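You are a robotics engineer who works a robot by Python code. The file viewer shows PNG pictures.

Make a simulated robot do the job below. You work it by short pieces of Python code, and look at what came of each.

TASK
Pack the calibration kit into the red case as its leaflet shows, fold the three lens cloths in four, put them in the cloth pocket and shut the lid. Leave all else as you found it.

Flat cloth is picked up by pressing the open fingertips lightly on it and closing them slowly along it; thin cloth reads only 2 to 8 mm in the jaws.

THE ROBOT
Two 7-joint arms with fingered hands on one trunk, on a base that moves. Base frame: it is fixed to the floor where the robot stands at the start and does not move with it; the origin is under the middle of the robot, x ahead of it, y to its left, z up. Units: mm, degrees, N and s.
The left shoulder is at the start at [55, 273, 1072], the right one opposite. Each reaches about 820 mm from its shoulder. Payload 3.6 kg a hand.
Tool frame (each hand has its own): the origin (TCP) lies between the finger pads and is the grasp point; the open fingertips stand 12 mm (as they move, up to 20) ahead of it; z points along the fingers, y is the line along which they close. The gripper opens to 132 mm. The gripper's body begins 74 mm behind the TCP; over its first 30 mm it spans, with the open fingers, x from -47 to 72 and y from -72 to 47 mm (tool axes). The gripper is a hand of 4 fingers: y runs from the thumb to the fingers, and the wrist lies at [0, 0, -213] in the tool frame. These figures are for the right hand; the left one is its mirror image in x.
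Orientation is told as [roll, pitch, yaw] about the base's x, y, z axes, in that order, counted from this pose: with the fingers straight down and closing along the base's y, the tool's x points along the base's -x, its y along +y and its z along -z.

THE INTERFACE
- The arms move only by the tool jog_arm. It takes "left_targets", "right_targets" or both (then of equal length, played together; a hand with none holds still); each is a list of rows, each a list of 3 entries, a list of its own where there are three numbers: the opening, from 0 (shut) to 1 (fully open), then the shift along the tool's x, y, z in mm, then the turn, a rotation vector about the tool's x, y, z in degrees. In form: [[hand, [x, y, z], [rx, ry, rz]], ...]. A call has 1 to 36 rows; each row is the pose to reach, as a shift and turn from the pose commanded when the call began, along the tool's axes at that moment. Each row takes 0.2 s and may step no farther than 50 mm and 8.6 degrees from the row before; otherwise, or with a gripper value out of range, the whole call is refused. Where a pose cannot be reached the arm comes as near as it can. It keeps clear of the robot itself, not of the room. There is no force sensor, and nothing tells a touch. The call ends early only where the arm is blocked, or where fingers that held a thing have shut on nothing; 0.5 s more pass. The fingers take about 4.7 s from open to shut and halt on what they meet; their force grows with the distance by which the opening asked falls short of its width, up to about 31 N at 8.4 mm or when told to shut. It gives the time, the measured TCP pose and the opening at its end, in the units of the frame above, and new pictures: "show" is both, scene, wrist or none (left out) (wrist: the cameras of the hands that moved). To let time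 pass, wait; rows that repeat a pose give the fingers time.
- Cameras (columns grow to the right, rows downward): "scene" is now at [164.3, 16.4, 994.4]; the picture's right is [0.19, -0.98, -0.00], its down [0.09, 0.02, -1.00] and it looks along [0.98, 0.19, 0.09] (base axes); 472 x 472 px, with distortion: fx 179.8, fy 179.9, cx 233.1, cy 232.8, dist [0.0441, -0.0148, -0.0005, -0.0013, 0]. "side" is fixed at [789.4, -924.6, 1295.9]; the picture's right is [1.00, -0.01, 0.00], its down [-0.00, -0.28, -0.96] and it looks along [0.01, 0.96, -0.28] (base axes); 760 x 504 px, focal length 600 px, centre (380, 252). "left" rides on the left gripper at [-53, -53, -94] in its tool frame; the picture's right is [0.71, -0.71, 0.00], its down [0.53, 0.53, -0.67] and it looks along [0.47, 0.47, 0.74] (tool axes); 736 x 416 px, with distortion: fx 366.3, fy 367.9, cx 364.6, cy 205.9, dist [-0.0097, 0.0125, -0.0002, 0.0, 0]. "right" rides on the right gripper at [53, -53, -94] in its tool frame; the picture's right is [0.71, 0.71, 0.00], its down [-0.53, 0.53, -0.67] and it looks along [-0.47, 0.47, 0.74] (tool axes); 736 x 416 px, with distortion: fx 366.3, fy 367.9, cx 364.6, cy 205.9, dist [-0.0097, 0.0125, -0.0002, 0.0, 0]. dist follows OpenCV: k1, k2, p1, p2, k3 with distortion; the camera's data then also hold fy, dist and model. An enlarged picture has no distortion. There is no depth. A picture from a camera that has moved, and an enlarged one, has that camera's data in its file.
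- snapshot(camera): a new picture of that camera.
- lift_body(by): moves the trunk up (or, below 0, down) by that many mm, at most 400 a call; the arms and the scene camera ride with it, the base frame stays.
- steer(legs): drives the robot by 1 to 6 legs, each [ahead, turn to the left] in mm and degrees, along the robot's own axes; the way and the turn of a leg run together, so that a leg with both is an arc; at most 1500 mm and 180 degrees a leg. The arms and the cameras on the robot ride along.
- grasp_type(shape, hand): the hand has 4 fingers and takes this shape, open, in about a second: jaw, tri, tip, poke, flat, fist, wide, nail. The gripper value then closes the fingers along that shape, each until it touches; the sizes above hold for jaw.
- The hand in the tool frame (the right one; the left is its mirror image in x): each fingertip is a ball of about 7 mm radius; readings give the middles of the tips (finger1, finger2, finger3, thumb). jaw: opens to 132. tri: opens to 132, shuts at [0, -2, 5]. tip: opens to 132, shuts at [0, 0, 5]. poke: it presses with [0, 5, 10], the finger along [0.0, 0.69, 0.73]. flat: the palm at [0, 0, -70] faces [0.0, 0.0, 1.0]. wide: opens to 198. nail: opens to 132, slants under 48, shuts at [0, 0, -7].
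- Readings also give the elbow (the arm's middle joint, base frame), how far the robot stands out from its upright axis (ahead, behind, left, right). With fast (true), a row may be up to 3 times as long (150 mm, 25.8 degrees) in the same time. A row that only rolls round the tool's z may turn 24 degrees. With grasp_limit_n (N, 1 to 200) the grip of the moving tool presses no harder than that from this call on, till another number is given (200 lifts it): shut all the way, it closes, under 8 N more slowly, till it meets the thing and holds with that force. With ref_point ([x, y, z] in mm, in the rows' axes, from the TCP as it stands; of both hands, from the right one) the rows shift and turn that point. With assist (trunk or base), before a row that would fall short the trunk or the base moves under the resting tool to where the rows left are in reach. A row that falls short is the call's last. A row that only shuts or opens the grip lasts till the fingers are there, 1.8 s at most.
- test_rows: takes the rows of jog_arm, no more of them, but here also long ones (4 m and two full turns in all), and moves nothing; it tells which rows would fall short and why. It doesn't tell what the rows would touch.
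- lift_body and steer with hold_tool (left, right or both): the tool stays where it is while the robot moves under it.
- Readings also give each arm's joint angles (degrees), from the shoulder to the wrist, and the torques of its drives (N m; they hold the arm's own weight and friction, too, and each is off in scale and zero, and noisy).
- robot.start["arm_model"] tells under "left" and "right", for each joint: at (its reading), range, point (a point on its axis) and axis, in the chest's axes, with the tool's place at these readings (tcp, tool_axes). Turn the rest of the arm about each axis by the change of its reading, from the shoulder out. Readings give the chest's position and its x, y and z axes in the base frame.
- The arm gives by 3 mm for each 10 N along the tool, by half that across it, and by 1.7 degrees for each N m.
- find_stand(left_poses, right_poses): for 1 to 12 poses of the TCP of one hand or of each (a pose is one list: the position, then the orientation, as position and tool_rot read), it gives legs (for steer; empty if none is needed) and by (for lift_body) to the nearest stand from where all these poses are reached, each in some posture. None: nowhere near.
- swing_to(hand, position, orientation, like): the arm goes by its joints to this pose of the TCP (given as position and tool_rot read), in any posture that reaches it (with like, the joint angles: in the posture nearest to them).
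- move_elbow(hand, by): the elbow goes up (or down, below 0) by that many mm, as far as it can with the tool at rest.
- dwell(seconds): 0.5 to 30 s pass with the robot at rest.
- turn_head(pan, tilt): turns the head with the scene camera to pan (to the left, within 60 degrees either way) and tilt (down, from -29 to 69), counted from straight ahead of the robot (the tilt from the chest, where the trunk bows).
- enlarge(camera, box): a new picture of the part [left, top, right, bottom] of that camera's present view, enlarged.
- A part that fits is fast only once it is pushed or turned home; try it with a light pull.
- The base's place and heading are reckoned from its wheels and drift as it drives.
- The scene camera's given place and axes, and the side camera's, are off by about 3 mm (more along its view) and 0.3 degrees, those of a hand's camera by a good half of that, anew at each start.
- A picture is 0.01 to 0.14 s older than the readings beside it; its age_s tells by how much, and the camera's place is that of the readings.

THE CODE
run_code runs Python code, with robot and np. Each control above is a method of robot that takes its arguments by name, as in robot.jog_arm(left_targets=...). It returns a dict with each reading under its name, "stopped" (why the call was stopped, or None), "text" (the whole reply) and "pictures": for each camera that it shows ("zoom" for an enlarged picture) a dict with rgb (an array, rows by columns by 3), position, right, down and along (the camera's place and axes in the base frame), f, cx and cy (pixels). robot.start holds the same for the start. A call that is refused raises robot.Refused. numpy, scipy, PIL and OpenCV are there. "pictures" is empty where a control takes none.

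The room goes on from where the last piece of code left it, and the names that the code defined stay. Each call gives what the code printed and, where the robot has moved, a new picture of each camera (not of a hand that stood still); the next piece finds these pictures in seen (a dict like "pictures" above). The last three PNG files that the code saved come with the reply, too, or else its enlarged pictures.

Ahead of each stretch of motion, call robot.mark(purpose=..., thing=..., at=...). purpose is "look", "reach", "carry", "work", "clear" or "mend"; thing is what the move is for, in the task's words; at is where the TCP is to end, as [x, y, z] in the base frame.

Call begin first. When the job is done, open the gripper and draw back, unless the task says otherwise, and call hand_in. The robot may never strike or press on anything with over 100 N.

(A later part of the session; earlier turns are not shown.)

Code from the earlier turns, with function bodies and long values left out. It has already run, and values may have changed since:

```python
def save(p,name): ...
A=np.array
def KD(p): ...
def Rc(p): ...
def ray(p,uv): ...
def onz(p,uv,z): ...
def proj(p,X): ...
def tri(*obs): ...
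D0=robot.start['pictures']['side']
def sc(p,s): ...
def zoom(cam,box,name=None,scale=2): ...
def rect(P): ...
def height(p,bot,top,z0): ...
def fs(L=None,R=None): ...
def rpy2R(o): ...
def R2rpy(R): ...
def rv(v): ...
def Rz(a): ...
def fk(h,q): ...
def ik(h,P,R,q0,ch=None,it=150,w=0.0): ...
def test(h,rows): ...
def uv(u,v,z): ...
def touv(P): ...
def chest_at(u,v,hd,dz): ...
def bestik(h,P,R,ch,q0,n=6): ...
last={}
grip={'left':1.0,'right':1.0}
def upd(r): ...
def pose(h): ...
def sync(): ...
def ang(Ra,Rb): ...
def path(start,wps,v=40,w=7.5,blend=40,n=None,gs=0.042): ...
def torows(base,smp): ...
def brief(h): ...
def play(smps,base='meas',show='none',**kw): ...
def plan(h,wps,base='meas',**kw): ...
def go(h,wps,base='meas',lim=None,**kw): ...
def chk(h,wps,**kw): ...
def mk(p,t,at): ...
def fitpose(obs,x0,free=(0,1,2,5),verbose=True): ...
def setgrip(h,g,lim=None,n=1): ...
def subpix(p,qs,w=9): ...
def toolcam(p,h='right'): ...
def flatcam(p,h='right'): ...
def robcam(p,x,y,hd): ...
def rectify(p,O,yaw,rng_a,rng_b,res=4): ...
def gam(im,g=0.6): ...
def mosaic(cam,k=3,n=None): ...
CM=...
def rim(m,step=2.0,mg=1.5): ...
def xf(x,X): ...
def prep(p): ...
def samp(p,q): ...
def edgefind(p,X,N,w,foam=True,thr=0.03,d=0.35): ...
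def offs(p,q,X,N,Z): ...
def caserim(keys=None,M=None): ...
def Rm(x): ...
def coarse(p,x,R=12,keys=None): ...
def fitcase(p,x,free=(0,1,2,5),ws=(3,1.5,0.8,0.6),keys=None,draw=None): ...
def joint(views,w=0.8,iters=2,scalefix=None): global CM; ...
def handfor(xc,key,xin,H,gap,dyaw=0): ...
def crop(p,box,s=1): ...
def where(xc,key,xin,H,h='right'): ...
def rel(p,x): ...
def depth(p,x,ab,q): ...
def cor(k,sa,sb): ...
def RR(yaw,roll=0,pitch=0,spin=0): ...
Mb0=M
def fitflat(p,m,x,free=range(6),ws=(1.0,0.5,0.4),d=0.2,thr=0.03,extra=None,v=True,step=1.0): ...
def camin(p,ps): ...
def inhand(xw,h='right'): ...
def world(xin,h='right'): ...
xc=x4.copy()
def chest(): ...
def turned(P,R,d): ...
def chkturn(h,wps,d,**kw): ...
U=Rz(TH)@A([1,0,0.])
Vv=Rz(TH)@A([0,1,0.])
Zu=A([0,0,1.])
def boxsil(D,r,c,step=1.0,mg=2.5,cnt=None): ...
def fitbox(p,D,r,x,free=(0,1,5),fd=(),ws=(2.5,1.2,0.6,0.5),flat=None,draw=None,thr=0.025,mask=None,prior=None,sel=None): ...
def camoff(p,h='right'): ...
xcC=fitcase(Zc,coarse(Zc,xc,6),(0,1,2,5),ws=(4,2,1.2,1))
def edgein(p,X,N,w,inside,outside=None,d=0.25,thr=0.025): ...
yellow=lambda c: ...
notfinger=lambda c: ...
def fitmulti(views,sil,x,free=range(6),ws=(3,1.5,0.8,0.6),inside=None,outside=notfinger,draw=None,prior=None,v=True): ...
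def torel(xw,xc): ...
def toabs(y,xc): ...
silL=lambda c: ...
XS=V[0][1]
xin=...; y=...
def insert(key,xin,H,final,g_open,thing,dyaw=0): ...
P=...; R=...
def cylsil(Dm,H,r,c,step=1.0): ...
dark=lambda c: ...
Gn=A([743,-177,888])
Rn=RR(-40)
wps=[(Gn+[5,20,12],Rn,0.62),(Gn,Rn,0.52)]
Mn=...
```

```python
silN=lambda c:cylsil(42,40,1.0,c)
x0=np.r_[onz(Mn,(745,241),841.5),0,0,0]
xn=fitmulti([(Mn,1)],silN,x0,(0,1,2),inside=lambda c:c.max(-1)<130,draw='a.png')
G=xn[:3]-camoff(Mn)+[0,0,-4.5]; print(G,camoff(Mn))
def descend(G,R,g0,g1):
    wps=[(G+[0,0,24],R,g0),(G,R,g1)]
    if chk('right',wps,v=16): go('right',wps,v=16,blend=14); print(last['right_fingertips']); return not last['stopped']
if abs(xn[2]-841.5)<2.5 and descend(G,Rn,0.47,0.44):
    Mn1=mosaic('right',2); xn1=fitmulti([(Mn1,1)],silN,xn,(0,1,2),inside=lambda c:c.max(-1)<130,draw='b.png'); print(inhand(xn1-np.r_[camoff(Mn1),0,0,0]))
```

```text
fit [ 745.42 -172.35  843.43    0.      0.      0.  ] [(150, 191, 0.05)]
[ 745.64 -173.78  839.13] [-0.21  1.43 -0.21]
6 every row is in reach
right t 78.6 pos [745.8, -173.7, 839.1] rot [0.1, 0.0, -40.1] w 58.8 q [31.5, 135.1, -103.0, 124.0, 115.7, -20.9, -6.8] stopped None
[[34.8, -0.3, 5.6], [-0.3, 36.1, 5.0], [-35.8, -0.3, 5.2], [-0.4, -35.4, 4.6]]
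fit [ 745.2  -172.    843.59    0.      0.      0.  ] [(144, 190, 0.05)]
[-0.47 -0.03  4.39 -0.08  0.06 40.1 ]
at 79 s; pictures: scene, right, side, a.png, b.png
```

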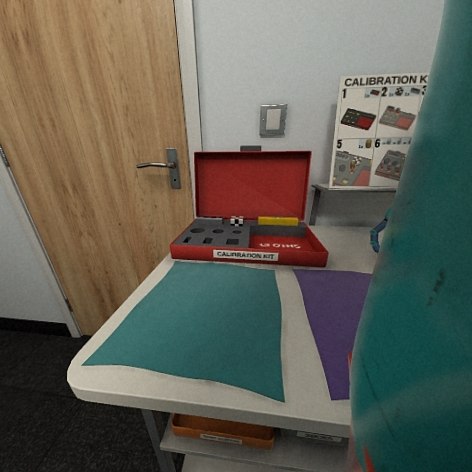

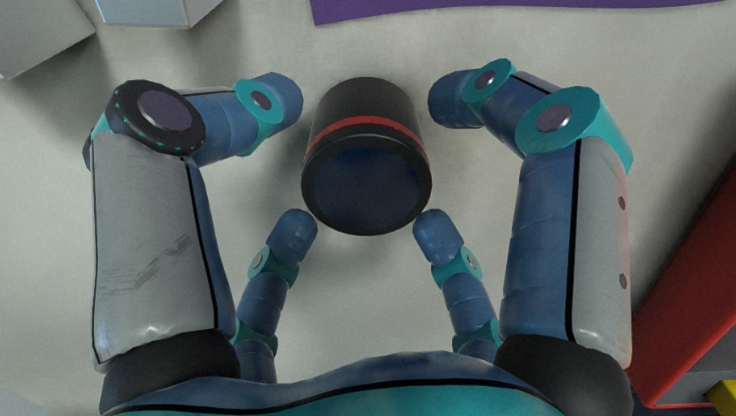

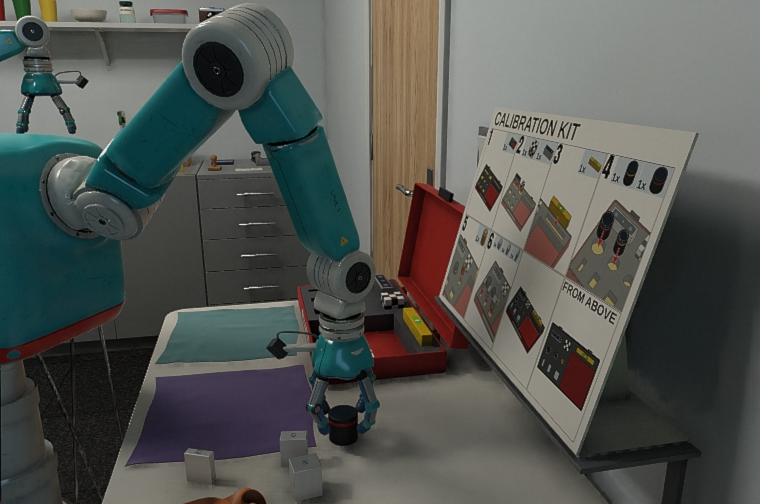

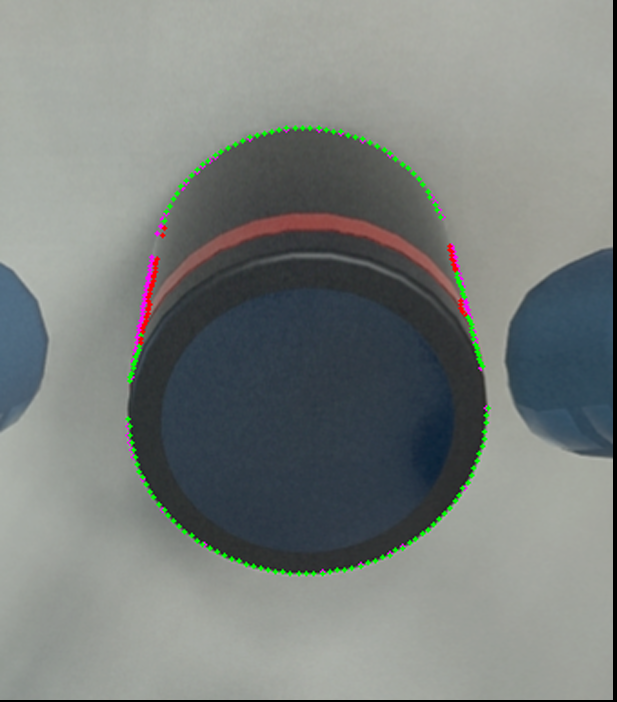

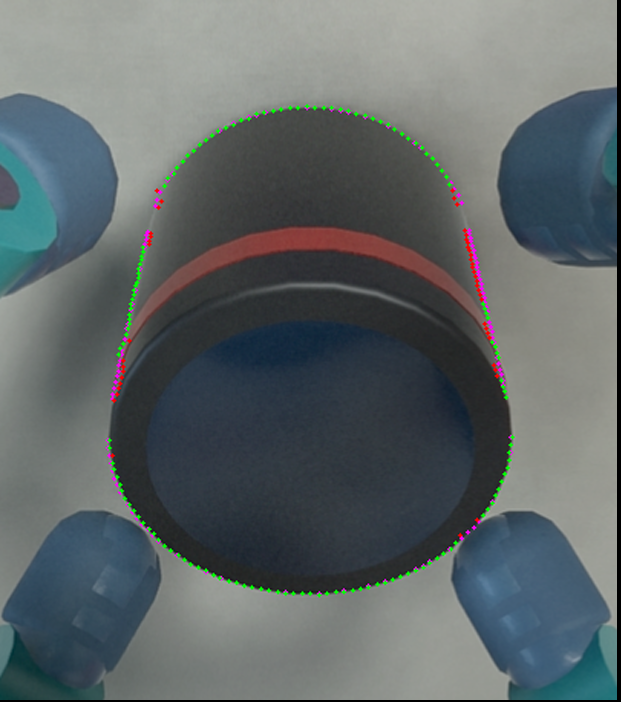

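```python
def carry(key,xin,H,thing,dyaw,gap=7,via=None):
    P0,R0_=pose('right'); P,R=handfor(xc,key,xin,H,gap,dyaw); mk('carry',thing,P-[0,0,gap+18.5])
    wps=[(P0+[0,0,62],None,None)]+(via or [])+[(P+[0,0,28]-8*Vv,R,None),(P,R,None)]
    if chk('right',wps,v=35):
        s=plan('right',wps[:-1]+[(P+[0,0,10],R,None)],v=38,blend=50); s+=path(s[-1],[wps[-1]],n=2,blend=0)
        play({'right':s}); print(last['right_fingertips']); return not last['stopped']
xin=inhand(xn1); xin[3:]=[xin[3],xin[4],xin[5]]
setgrip('right',0,15)
xin=inhand(np.r_[xn1[:3],0,0,last['right_tool_rot'][2]])
if 34<last['right_grip_width']<43 and carry('L',xin,40,'large lens',-45):
    M6=mosaic('right',3); x6=fitcase(M6,xc,draw=None)
    xw=fitmulti([(M6,1)],silN,world(xin),(0,1,2,3,4),inside=lambda c:c.max(-1)<130,draw='a.png'); where(x6,'L',inhand(xw),40)
    Zc=zoom('scene',[172,200,224,252],'c.png',2); Zs=zoom('side',[315,260,385,306],'b.png',1.5)
```

```text
right t 80.2 pos [745.8, -173.6, 838.8] rot [0.1, 0.0, -40.0] w 35.8 q [31.5, 135.1, -103.0, 124.0, 115.7, -20.9, -6.8] stopped None
[[25.4, 0.7, 4.4], [-0.3, 25.4, 5.3], [-25.0, -0.4, 5.3], [-0.1, -24.1, 5.1]]
19 every row is in reach
right t 85.3 pos [725.6, 337.1, 880.5] rot [0.2, -0.3, -33.1] w 35.3 q [60.4, 60.7, -51.3, 74.3, 79.6, -91.5, 36.6] stopped None
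[[24.7, -0.3, 4.7], [-0.3, 25.4, 5.3], [-24.1, 0.8, 4.9], [-0.1, -24.1, 5.1]]
case [821.12 238.96 841.14   0.1   -0.2   11.98] n 178 of 184 rms 0.149
fit [719.39 335.52 891.45   3.02   0.86 -33.1 ] [(78, 100, 0.1)]
bottom [-5.06  0.15 10.45] top [-5.99 -1.69 50.39] rot [  2.8    0.93 -45.09]
at 85 s; pictures: scene, right, side, a.png, c.png, b.png
```

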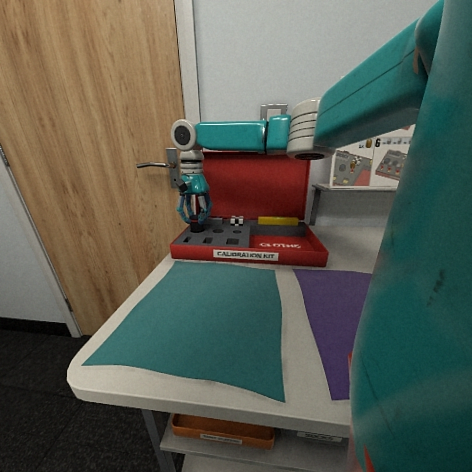

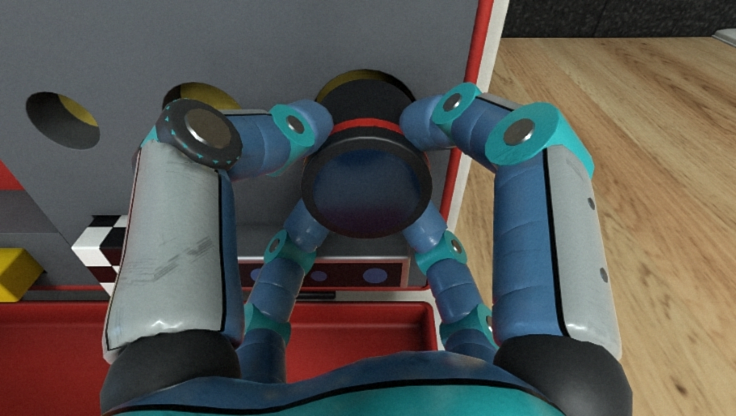

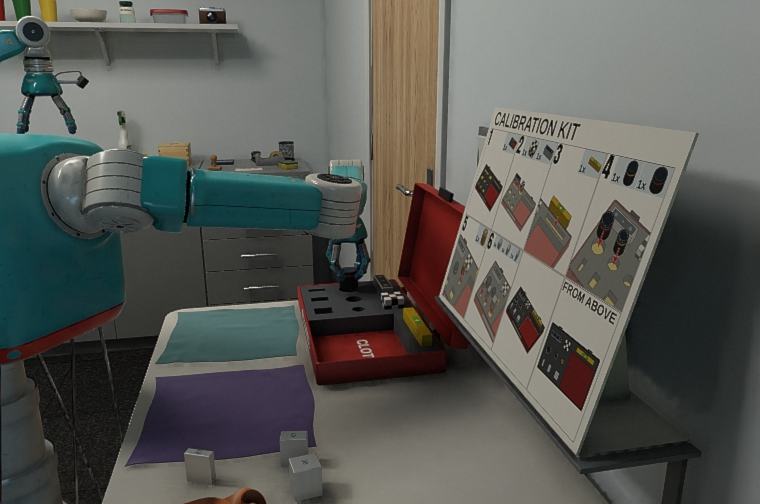

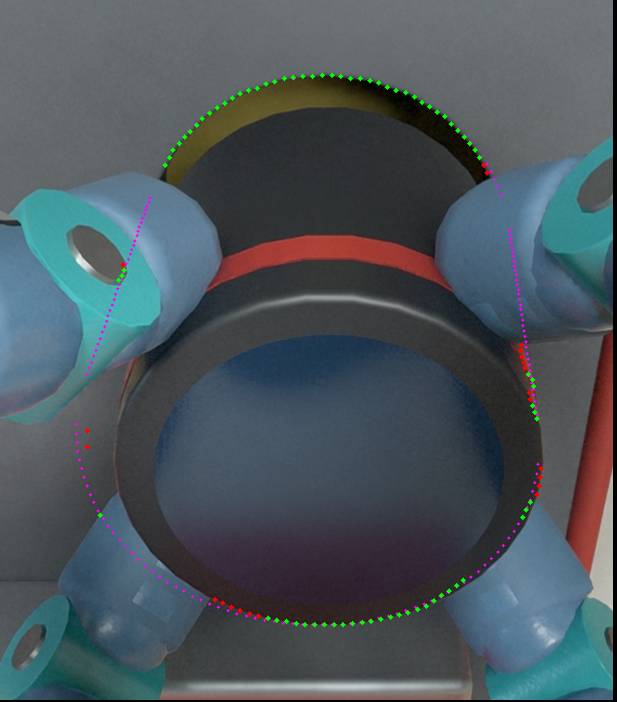

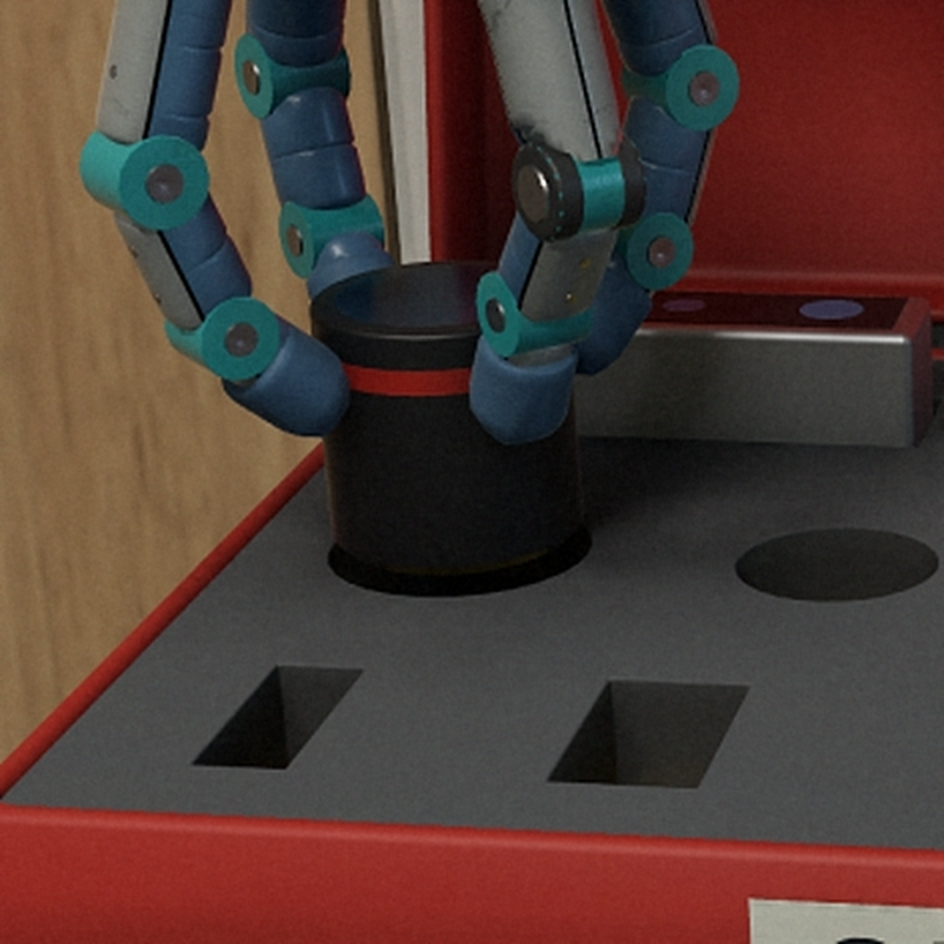

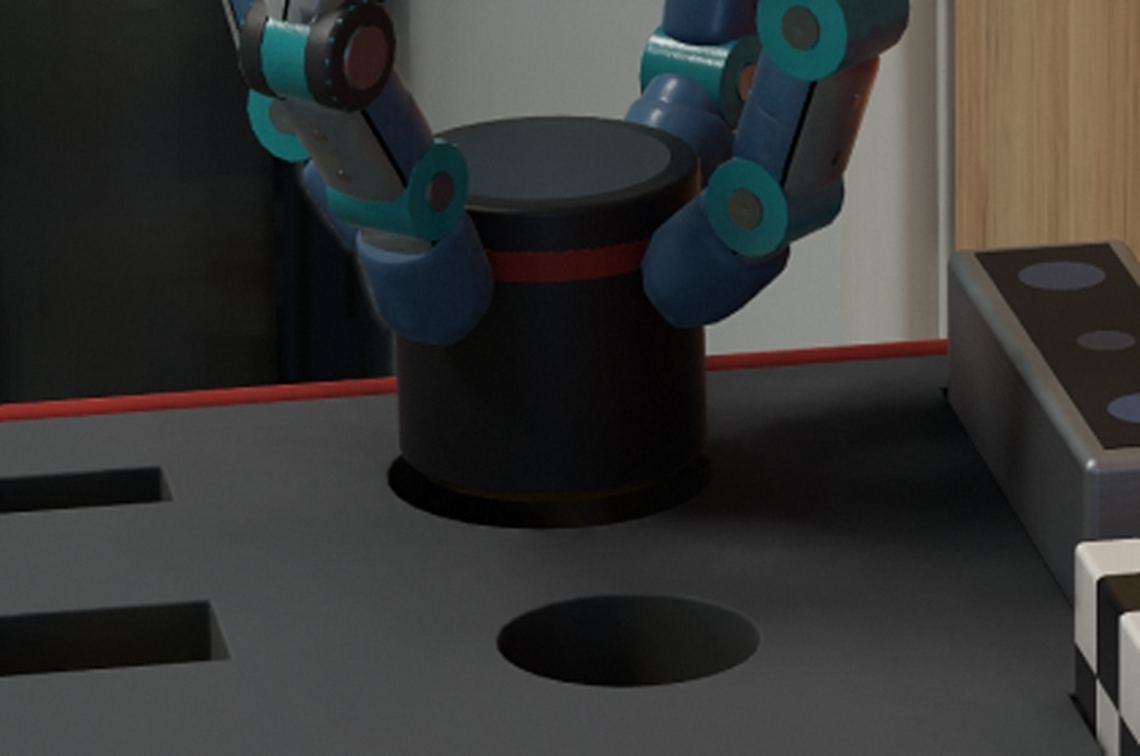

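```python
xc=x6.copy()
xw=fitmulti([(M6,1)],silN,world(xin)+[0.6,0,0,0,0,0],(0,1,2,3,4),ws=(1.0,0.7,0.5),inside=lambda c:c.max(-1)<130,draw='a.png'); where(xc,'L',inhand(xw),40)
xcC2=fitcase(Zc,xcC,(0,1),ws=(1.5,1),keys=['L','M','b12','b20'])
y=fitmulti([(rel(Zc,xcC2),1),(rel(Zs,XS),1)],silN,torel(xw,xc),(0,1,2,3,4),ws=(1.2,0.8,0.6),inside=lambda c:c.max(-1)<100,draw='b.png'); where(xc,'L',inhand(toabs(y,xc)),40)
```

```text
fit [725.99 339.06 885.67  -0.82   0.61 -33.1 ] [(99, 114, 0.05)]
bottom [0.35 0.22 4.59] top [ 1.19  0.39 44.59] rot [ -1.03   0.68 -45.09]
case [821.71 236.94 841.47   0.1   -0.2   12.31] n 156 of 195 rms 0.196
fit [-74.24 116.32  43.99   4.38   0.38 -45.09] [(70, 129, 0.27), (99, 136, 0.16)]
bottom [1.03 1.31 4.11] top [-0.94 -1.03 43.99] rot [  4.38   0.38 -45.09]
at 85 s; pictures: a.png, b.png
```

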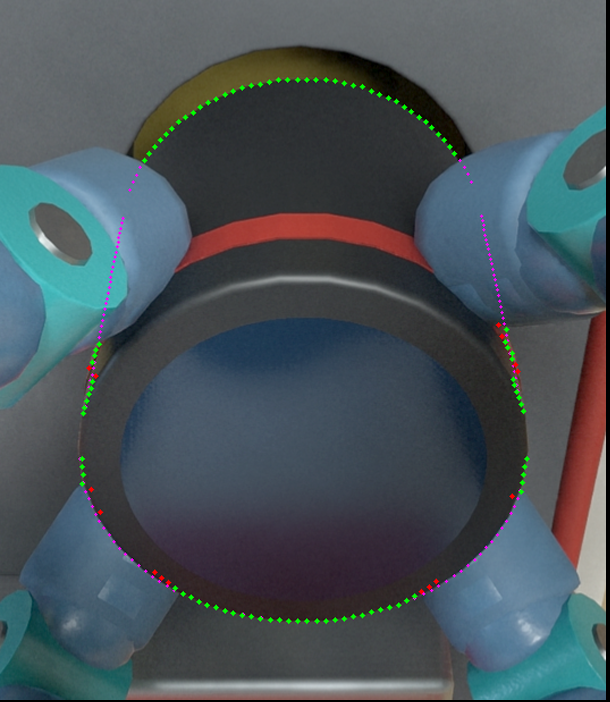

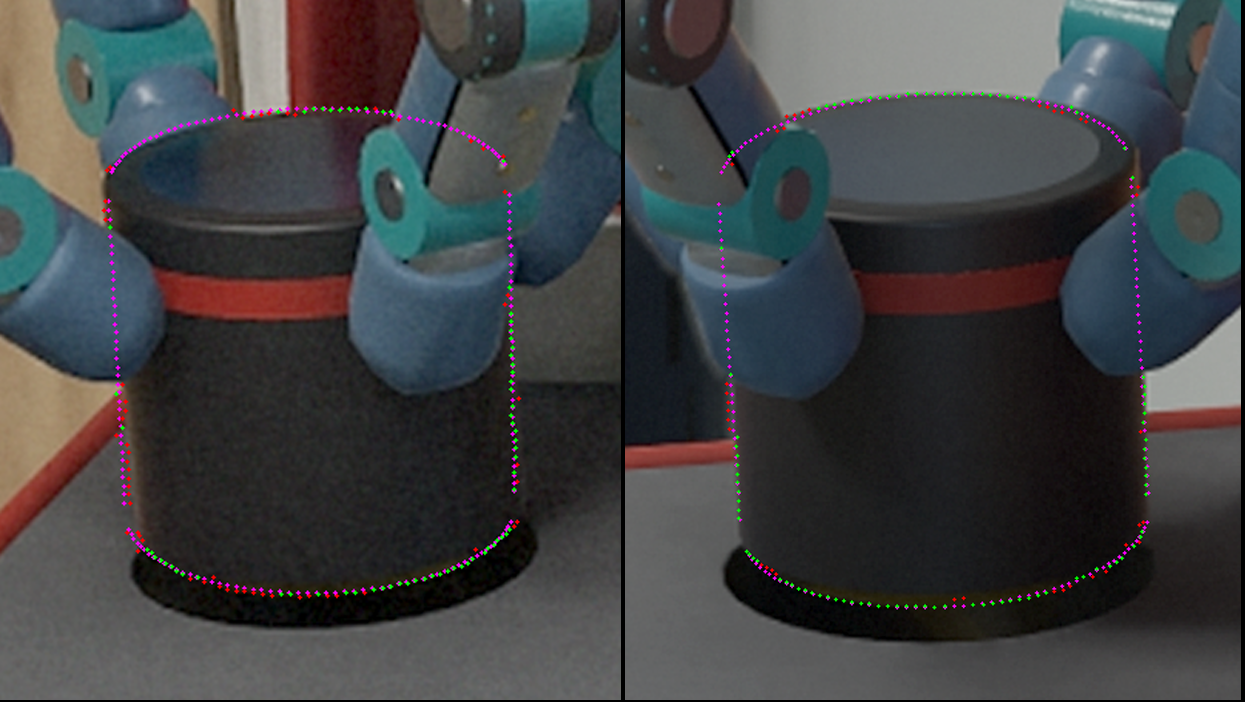

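```python
xin=inhand(xw)
b=xf(xin,[[0,0,-40]])[0]; xin[3:5]*=0.4; xin[:3]=b+Rm(xin)[:,2]*40
if insert('L',xin,40,-18.3,0.42,'large lens',-45.09):
    P,R=pose('right')
    r=go('right',[(P+35*Zu,None,0.45),(uv(700,-120,915),RR(-25),0.47)],v=40,blend=40)
    for nm,G,g in [('lensM',[745,-392,838],0),('brass',[585,-505,838],0)]:
        for d in (0,-15,-22,-30,-45,-55):
            print(nm,d,end=' '); chkturn('right',[(A(G)+[0,0,60],RR(-30),None),(A(G),RR(-30),None)],d)
    for nm in('M','S'):
        for d in (-15,-22,-30):
            G=xf(xc,[[CM[nm][0],CM[nm][1],17]])[0]; print(nm,d,end=' '); chkturn('right',[(G+[0,0,50],RR(-33),None),(G,RR(-33),None)],d)
```

```text
right t 86.8 pos [724.6, 336.2, 871.1] rot [0.2, -0.4, -33.0] w 35.3 q [59.5, 60.4, -51.4, 74.4, 79.1, -90.6, 36.7] stopped None
bottom [-0.81 -0.51 -4.8 ] top [-0.59 -0.32 35.2 ] rot [ -0.42   0.03 -44.99]
right t 88.1 pos [725.7, 337.0, 858.8] rot [0.8, -0.3, -33.1] w 35.3 q [58.4, 59.9, -51.6, 74.1, 78.1, -88.8, 36.6] stopped None
bottom [  0.61   0.32 -17.09] top [ 0.58  0.17 22.91] rot [  0.18   0.13 -45.08]
right t 89.3 pos [725.5, 337.0, 858.1] rot [0.8, -0.3, -33.1] w 54.3 q [58.3, 59.9, -51.7, 74.1, 78.1, -88.8, 36.6] stopped None
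[[34.2, 0.5, 5.4], [0.2, 33.9, 5.2], [-33.7, -0.4, 4.9], [-0.2, -33.8, 5.5]]
right t 92.3 pos [708.8, 24.5, 914.3] rot [0.0, -0.3, -25.0] w 59.9 q [28.0, 128.2, -55.6, 131.6, 105.6, -50.2, 22.9] stopped None
lensM 0 14 right hand would fall short: row 5, 6, 7, 8, 9, 10, 11, 14 (row 5: joint 2 at its end (1 is at the shoulder); short by 4.0 mm and 0.0 degrees; another posture of the arm reaches the last pose; with assist the robot looks for a place from which the rows are in reach)
lensM -15 11 every row is in reach
lensM -22 10 every row is in reach
lensM -30 8 every row is in reach
lensM -45 9 every row is in reach
lensM -55 11 every row is in reach
brass 0 18 right hand would fall short: row 5, 6, 7, 8, 9, 10, 11, 12, 13, 14, 15, 16, 17, 18 (row 5: joint 2, 4 at its end (1 is at the shoulder); short by 31.0 mm and 0.0 degrees; another posture of the arm reaches the last pose; with assist the robot looks for a place from which the rows are in reach)
brass -15 14 right hand would fall short: row 5, 6, 7, 8, 9, 10, 11, 12, 13, 14 (row 5: joint 2 at its end (1 is at the shoulder); short by 17.0 mm and 0.0 degrees; another posture of the arm reaches the last pose; with assist the robot looks for a place from which the rows are in reach)
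brass -22 12 right hand would fall short: row 6, 7, 8 (row 6: joint 2 at its end (1 is at the shoulder); short by 29.0 mm and 1.0 degrees; another posture of the arm reaches the last pose; with assist the robot looks for a place from which the rows are in reach)
brass -30 11 every row is in reach
brass -45 9 every row is in reach
brass -55 11 every row is in reach
M -15 14 every row is in reach
M -22 15 every row is in reach
M -30 17 right hand would fall short: row 15, 16, 17 (row 15: the arm is stretched; short by 10.0 mm and 0.0 degrees; the last pose is in reach with the trunk moved by -100.0 mm; with assist the robot looks for a place from which the rows are in reach)
S -15 12 every row is in reach
S -22 14 every row is in reach
S -30 16 every row is in reach
at 92 s; pictures: scene, right, side
```

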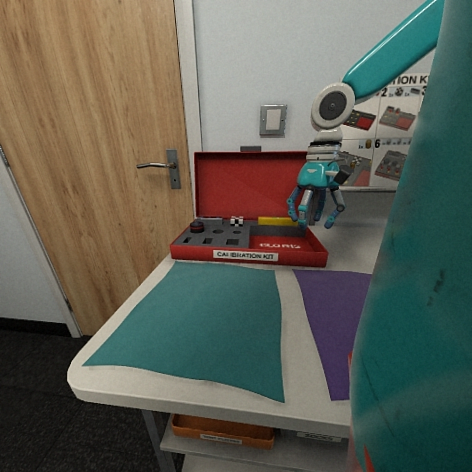

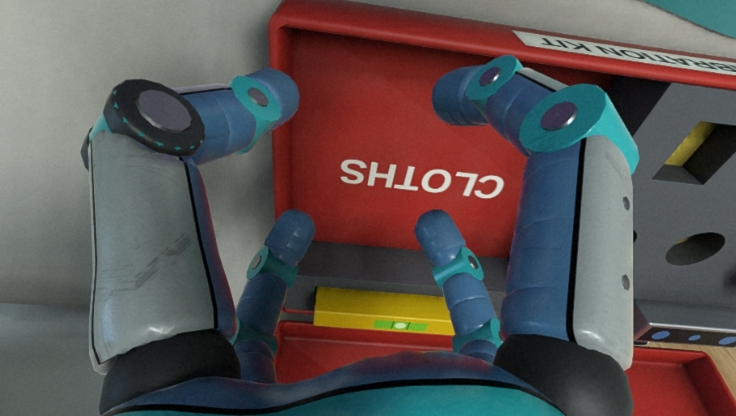

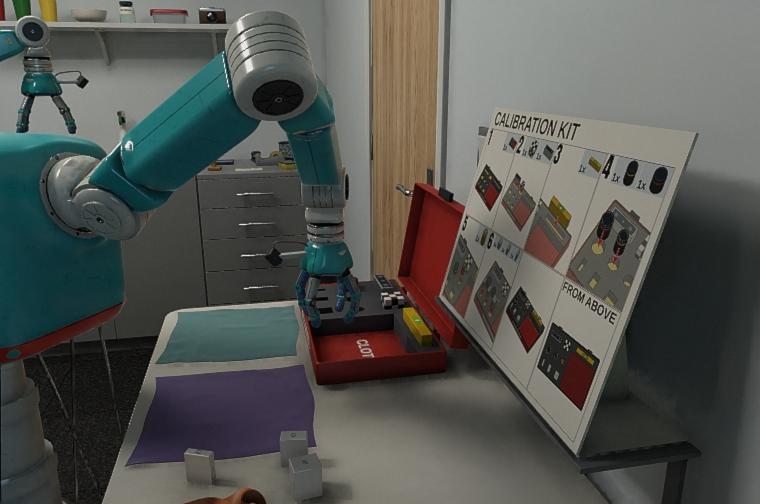

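```python
mk('reach','small lens',[745,-392,838])
r=upd(robot.steer(legs=[[0,-19]])); sync(); print(r['stopped'],last['robot x, y, heading']); brief('right')
Gn=A([746,-392,890]); Rn=RR(-60)
wps=[(Gn+[-5,40,18],Rn,0.45),(Gn,Rn,0.44)]
if chk('right',wps+[(Gn-[0,0,52],Rn,None)],v=35):
    r=go('right',wps,v=35,blend=50); print(last['right_fingertips'])
    Mn=mosaic('right',2); save(Mn,'a.png')
```

```text
stopped in leg 1: the robot was blocked (the scanner: something stands in the base's way); the commanded pose is now the measured one [147.2, -27.4, 63.0]
right t 95.7 pos [705.9, -43.4, 914.2] rot [0.0, -0.3, -32.2] w 59.9 q [27.9, 128.1, -55.6, 131.5, 105.6, -50.2, 22.9] stopped stopped in leg 1: the robot was blocked (the scanner: something stands in the base's way); the commanded pose is now the measured one
14 every row is in reach
right t 98.7 pos [744.8, -392.4, 889.4] rot [0.2, 0.2, -60.0] w 57.7 q [49.5, 144.6, -125.4, 100.5, 142.8, -38.4, -41.1] stopped None
[[35.7, 0.4, 5.3], [-0.4, 35.7, 7.2], [-35.3, 0.6, 5.4], [0.1, -35.6, 5.0]]
at 99 s; pictures: scene, right, left, side, a.png
```

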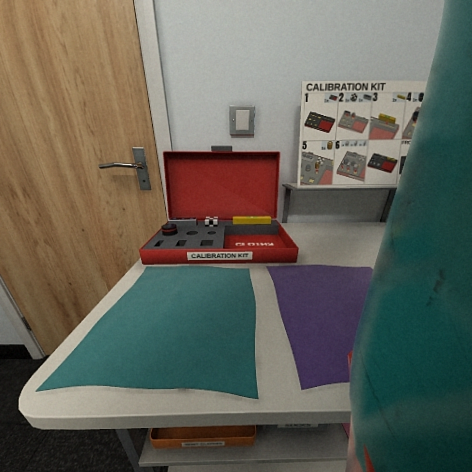

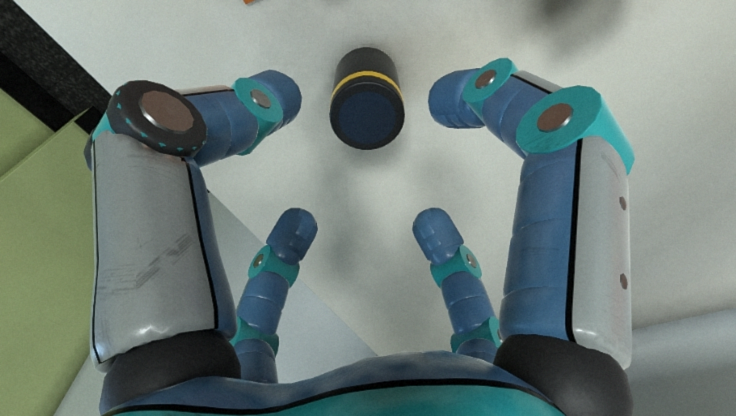

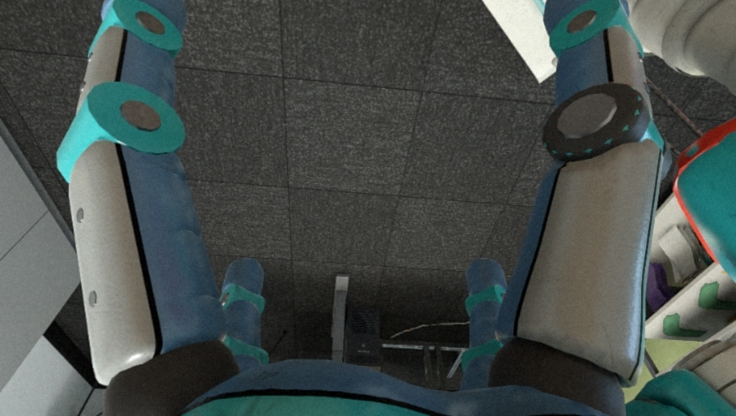

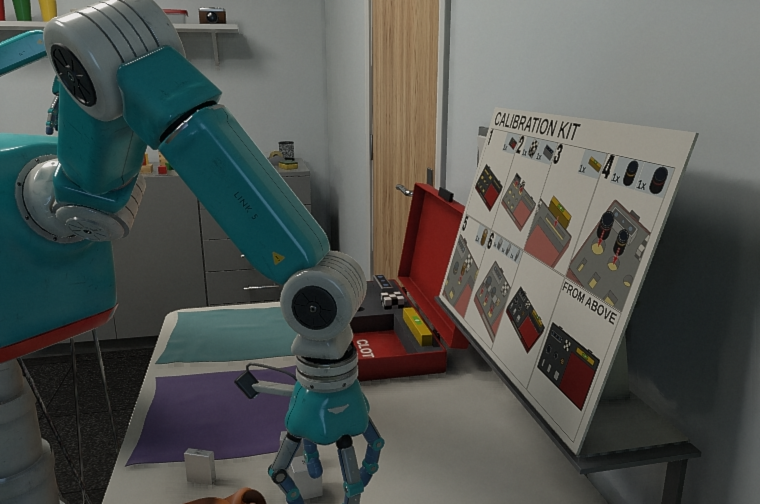

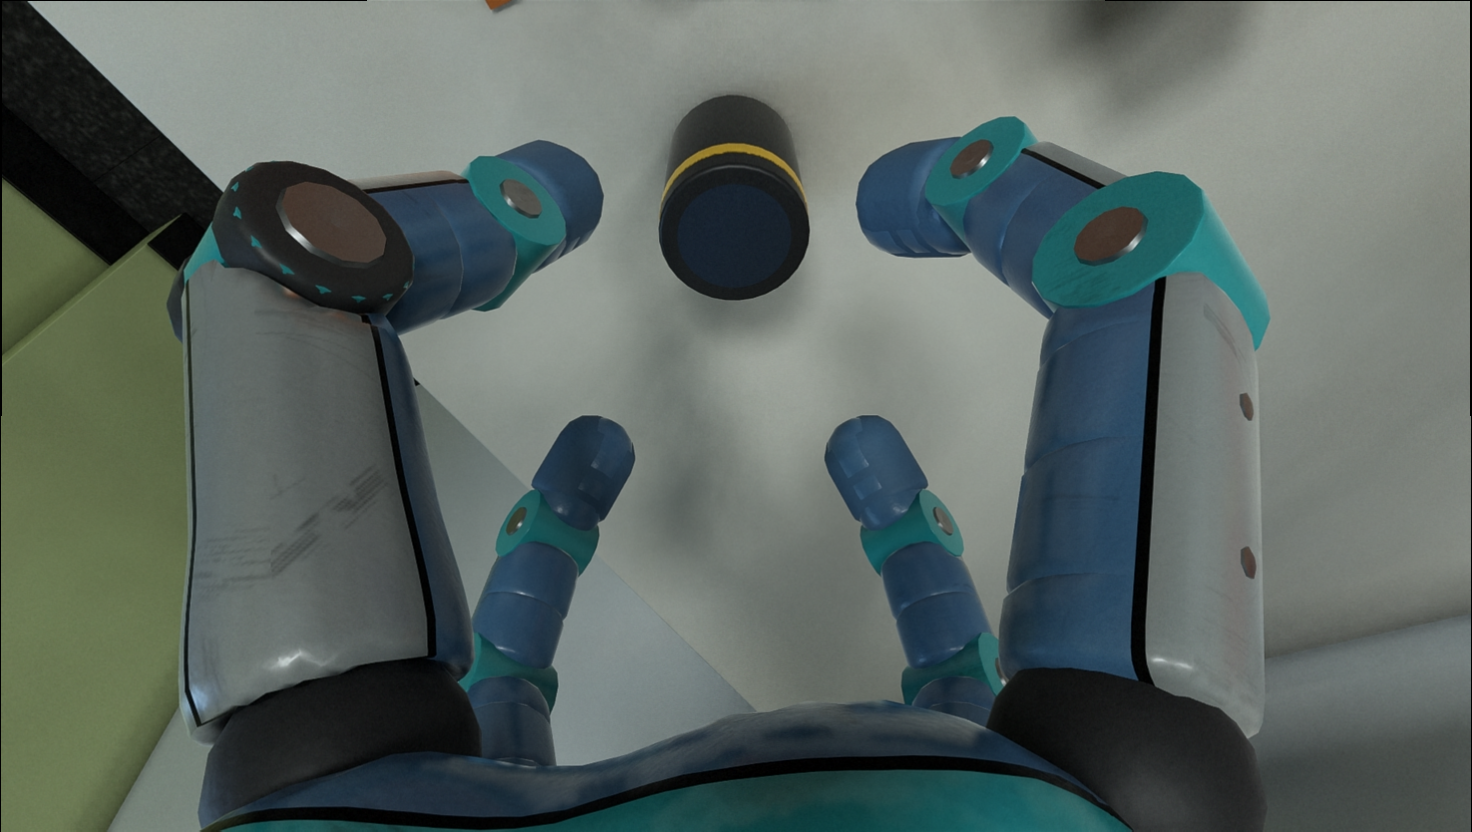

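```python
silN=lambda c:cylsil(32,40,1.0,c); ins=lambda c:c.max(-1)<130
xn=fitmulti([(Mn,1)],silN,np.r_[onz(Mn,(734,234),842.5),0,0,0],(0,1,2),inside=ins,ws=(2,1,.6))
G=xn[:3]-camoff(Mn)+[0,0,-4.5]; print(G,camoff(Mn))
if abs(xn[2]-842)<3 and descend(G,Rn,0.40,0.37):
    Mn1=mosaic('right',2); xn1=fitmulti([(Mn1,1)],silN,xn,(0,1,2),inside=ins,ws=(2,1,.6),draw='b.png'); print(inhand(xn1-np.r_[camoff(Mn1),0,0,0]))
```

```text
fit [ 746.29 -390.3   843.51    0.      0.      0.  ] [(125, 164, 0.09)]
[ 746.37 -391.65  839.21] [-0.08  1.35 -0.2 ]
6 every row is in reach
right t 100.1 pos [747.4, -391.2, 838.9] rot [0.0, -0.3, -59.9] w 49.3 q [55.8, 137.8, -135.0, 98.4, 143.6, -31.3, -41.3] stopped None
[[31.8, 0.1, 5.5], [0.0, 31.8, 5.3], [-31.5, 0.2, 5.8], [0.4, -30.0, 4.8]]
fit [ 745.83 -389.96  843.74    0.      0.      0.  ] [(135, 163, 0.05)]
[-0.55 -1.11  4.66  0.26  0.15 59.9 ]
at 100 s; pictures: scene, right, side, b.png
```

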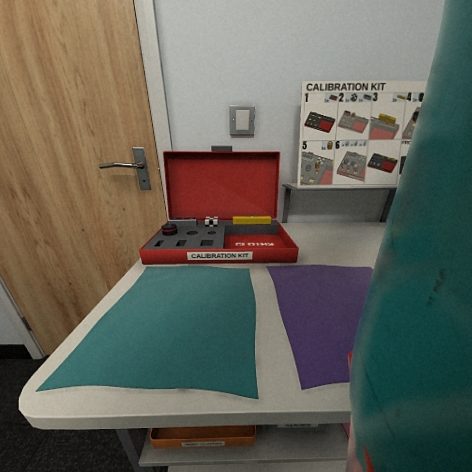

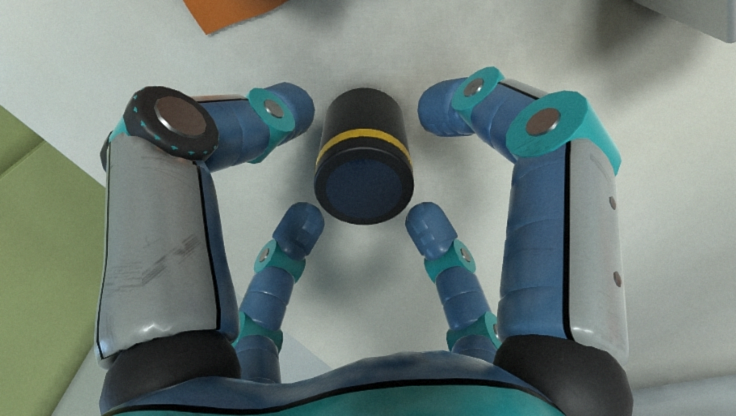

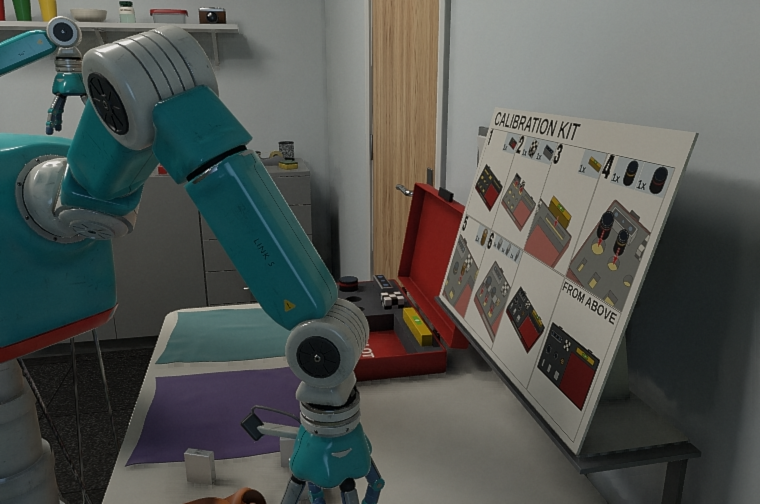

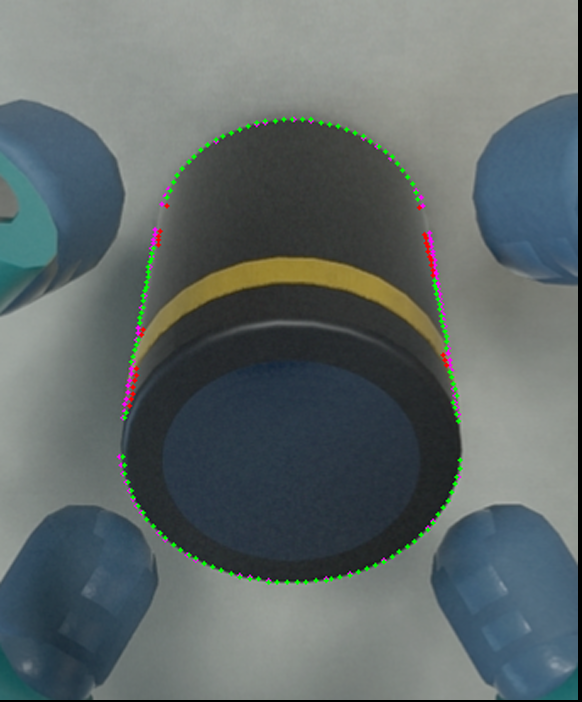

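```python
Zc=zoom('scene',[135,195,305,275],None,2); xs_=fitcase(Zc,coarse(Zc,xcC,8),(0,1,5),ws=(3,2,1.2)); print(xs_-xcC)
xc[:2]+=xs_[:2]-xcC[:2]; xcC=xs_
setgrip('right',0,15)
xin=inhand(np.r_[xn1[:3],0,0,last['right_tool_rot'][2]]); xin[:2]=inhand(np.r_[pose('right')[0]+camoff(Mn1),0,0,0])[:2]+[0,0.6]
def look(key,H,sil,ins,free=(0,1,2,3,4),ws=(1.3,0.8,0.5),keys=None):
    global xc,xin,Zc,Zs,Mh
    Mh=mosaic('right',3); xc=fitcase(Mh,xc,keys=keys)
    xw=fitmulti([(Mh,1)],sil,world(xin),free,inside=ins,ws=ws,draw='a.png'); xin=inhand(xw); where(xc,key,xin,H)
    Pk=xf(xcC,[[CM[key][0],CM[key][1],20]]); sp=robot.snapshot(camera='scene')['pictures']['scene']; u,v=proj(sp,Pk)[0]
    Zc=zoom('scene',[u-18,v-18,u+18,v+18],'c.png',1.6)
    u,v=proj(D0,xf(XS,[[CM[key][0],CM[key][1],20]]))[0]; Zs=zoom('side',[u-33,v-22,u+33,v+22],'b.png',1.3)
if 24<last['right_grip_width']<33 and carry('M',xin,40,'small lens',-45,via=[(uv(700,-250,905),RR(-50),None)]):
    look('M',40,silN,ins,keys=['M','S','b12','b20','b30','cloth'])
```

```text
case [821.43 235.45 841.47   0.1   -0.2   12.09] n 205 of 443 rms 0.219
[-0.6  -2.26  0.    0.    0.   -0.23]
right t 101.7 pos [747.2, -391.5, 839.2] rot [0.0, -0.3, -60.0] w 27.4 q [55.8, 137.9, -135.0, 98.4, 143.6, -31.2, -41.3] stopped None
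[[21.2, 0.0, 5.1], [0.4, 19.2, 4.8], [-18.7, -0.1, 5.0], [0.1, -19.6, 5.3]]
24 every row is in reach
right t 107.4 pos [738.6, 270.3, 884.1] rot [0.3, -0.3, -32.8] w 27.4 q [56.0, 56.7, -41.6, 78.0, 73.2, -97.5, 32.1] stopped None
[[21.2, 0.0, 5.1], [0.4, 19.2, 4.8], [-18.7, -0.1, 5.0], [0.1, -19.6, 5.3]]
case [821.49 237.94 840.5    0.1   -0.2   12.02] n 111 of 113 rms 0.102
fit [739.15 272.36 888.42  -0.78   1.42 -32.8 ] [(68, 90, 0.04)]
bottom [-1.19 -1.05  8.1 ] top [ 0.03 -1.29 48.09] rot [ -0.99   1.49 -44.82]
at 107 s; pictures: scene, right, side, a.png, c.png, b.png
```

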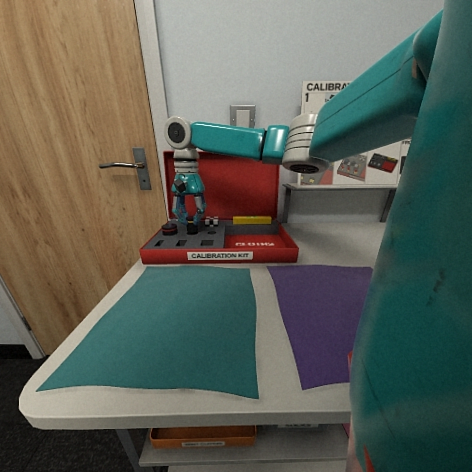

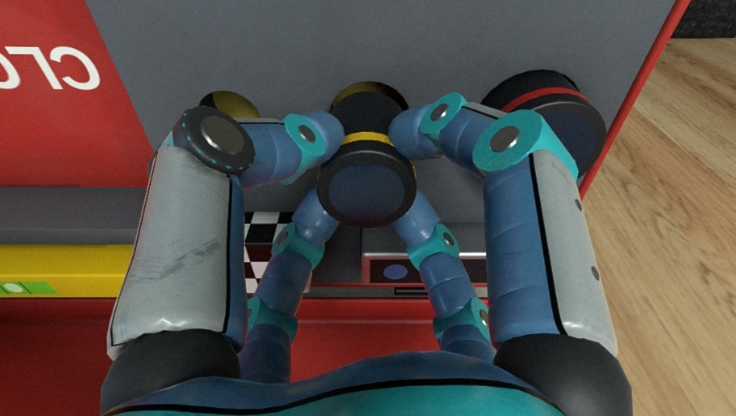

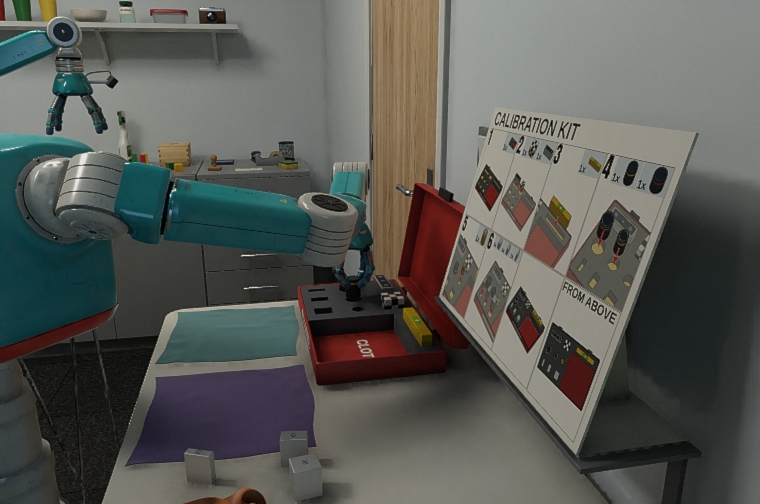

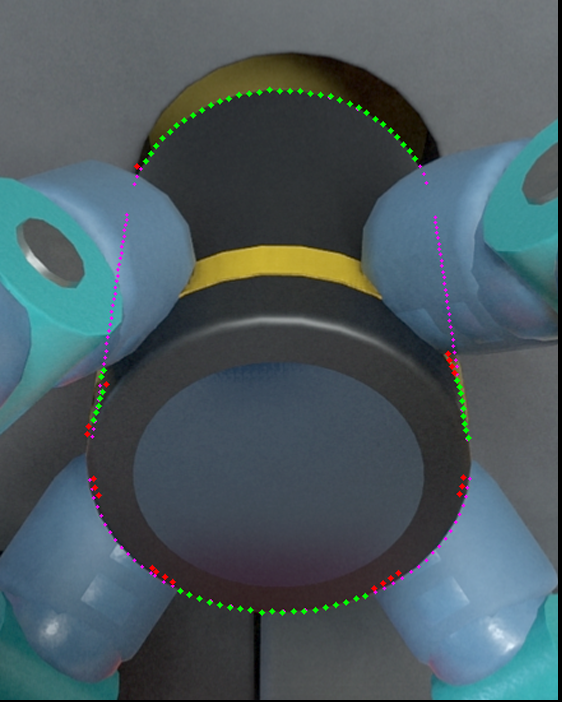

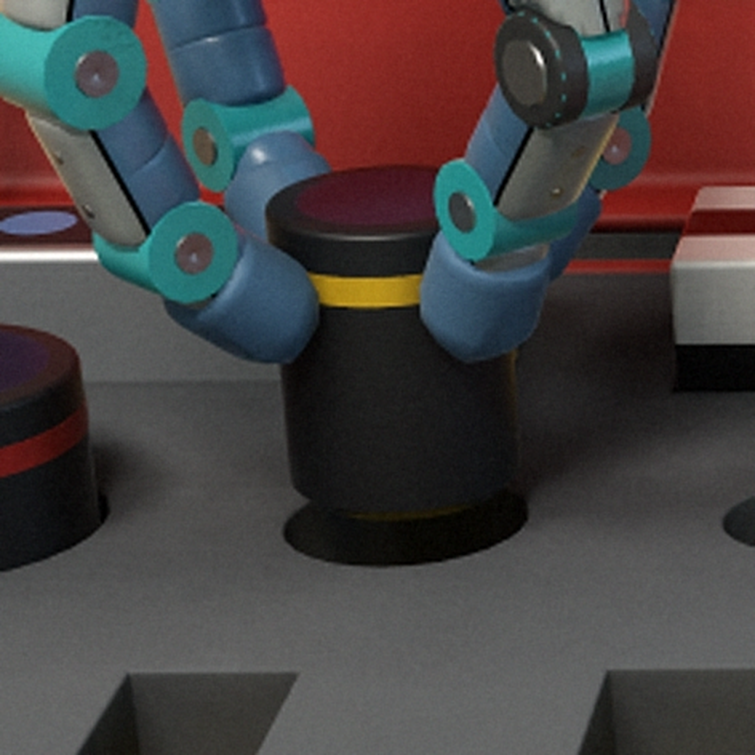

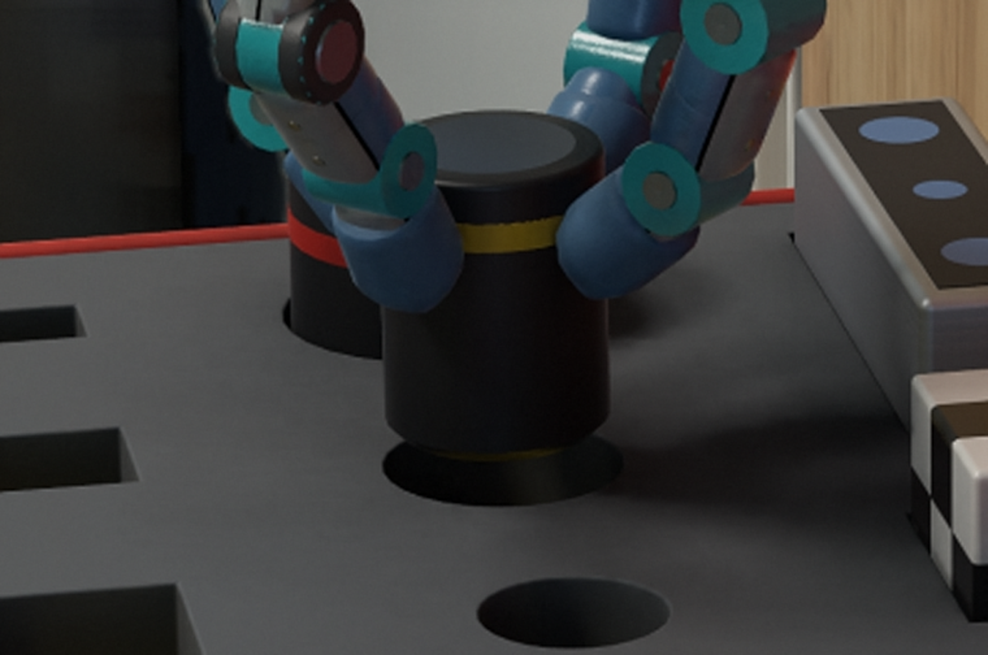

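```python
def setbot(key,H,ab,tilt=0.4,yaw=None):
    global xin
    y=torel(world(xin),xc); b=xf(y,[[0,0,-H]])[0]; b[:2]=A(CM[key][:2])+ab; y[3:5]*=tilt
    if yaw is not None: y[5]=yaw
    y[:3]=b+Rm(y)[:,2]*H; xin=inhand(toabs(y,xc)); where(xc,key,xin,H); return y[5]
dy=setbot('M',40,[-1.0,-0.85],0.3)
if insert('M',xin,40,-18.5,0.33,'small lens',dy):
    P,R=pose('right')
    r=go('right',[(P+35*Zu,None,0.36),(uv(690,-60,915),RR(-10),0.38)],v=40,blend=40)
for nm,G in [('b30',[702,-292,838]),('b20',[680,-236,838]),('b12',[567,-275,838]),('brass',[572,-494,838])]:
    for d in (0,-22):
        print(nm,d,end=' '); chkturn('right',[(A(G)+[0,0,60],RR(-30),None),(A(G),RR(-30),None)],d)
```

```text
bottom [-1.   -0.85  8.1 ] top [-0.63 -0.92 48.1 ] rot [ -0.3    0.45 -44.82]
right t 108.9 pos [739.9, 271.3, 870.5] rot [0.5, -0.6, -32.9] w 27.4 q [55.0, 56.0, -42.2, 77.4, 72.0, -96.0, 31.9] stopped None
bottom [ 0.66 -0.21 -5.5 ] top [ 0.78 -0.23 34.5 ] rot [ -0.1    0.15 -44.92]
right t 110.2 pos [739.0, 271.8, 858.9] rot [0.6, -0.6, -32.8] w 27.7 q [54.2, 55.3, -42.5, 76.9, 71.3, -94.7, 31.6] stopped None
bottom [ -0.12   0.49 -17.1 ] top [-0.05  0.42 22.9 ] rot [  0.     0.15 -44.82]
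right t 111.3 pos [738.9, 271.6, 857.9] rot [0.5, -0.6, -32.9] w 43.4 q [54.1, 55.3, -42.6, 76.9, 71.2, -94.7, 31.7] stopped None
[[28.1, -0.2, 4.9], [0.8, 28.4, 4.9], [-28.6, 0.1, 4.8], [0.4, -28.1, 4.6]]
right t 113.5 pos [687.3, 81.2, 916.0] rot [0.1, -0.1, -10.1] w 49.3 q [25.6, 92.6, -25.7, 122.5, 91.3, -85.1, 22.1] stopped None
b30 0 13 every row is in reach
b30 -22 8 every row is in reach
b20 0 12 every row is in reach
b20 -22 7 every row is in reach
b12 0 13 right hand would fall short: row 6, 7, 8, 9, 10, 11, 12, 13 (row 6: joint 1, 4 at its end (1 is at the shoulder); short by 26.0 mm and 1.0 degrees; another posture of the arm reaches the last pose; with assist the robot looks for a place from which the rows are in reach)
b12 -22 9 every row is in reach
brass 0 19 right hand would fall short: row 8, 9 (row 8: joint 1, 4 at its end (1 is at the shoulder); short by 25.0 mm and 1.0 degrees; another posture of the arm reaches the last pose; with assist the robot looks for a place from which the rows are in reach)
brass -22 14 every row is in reach
at 113 s; pictures: scene, right, side
```

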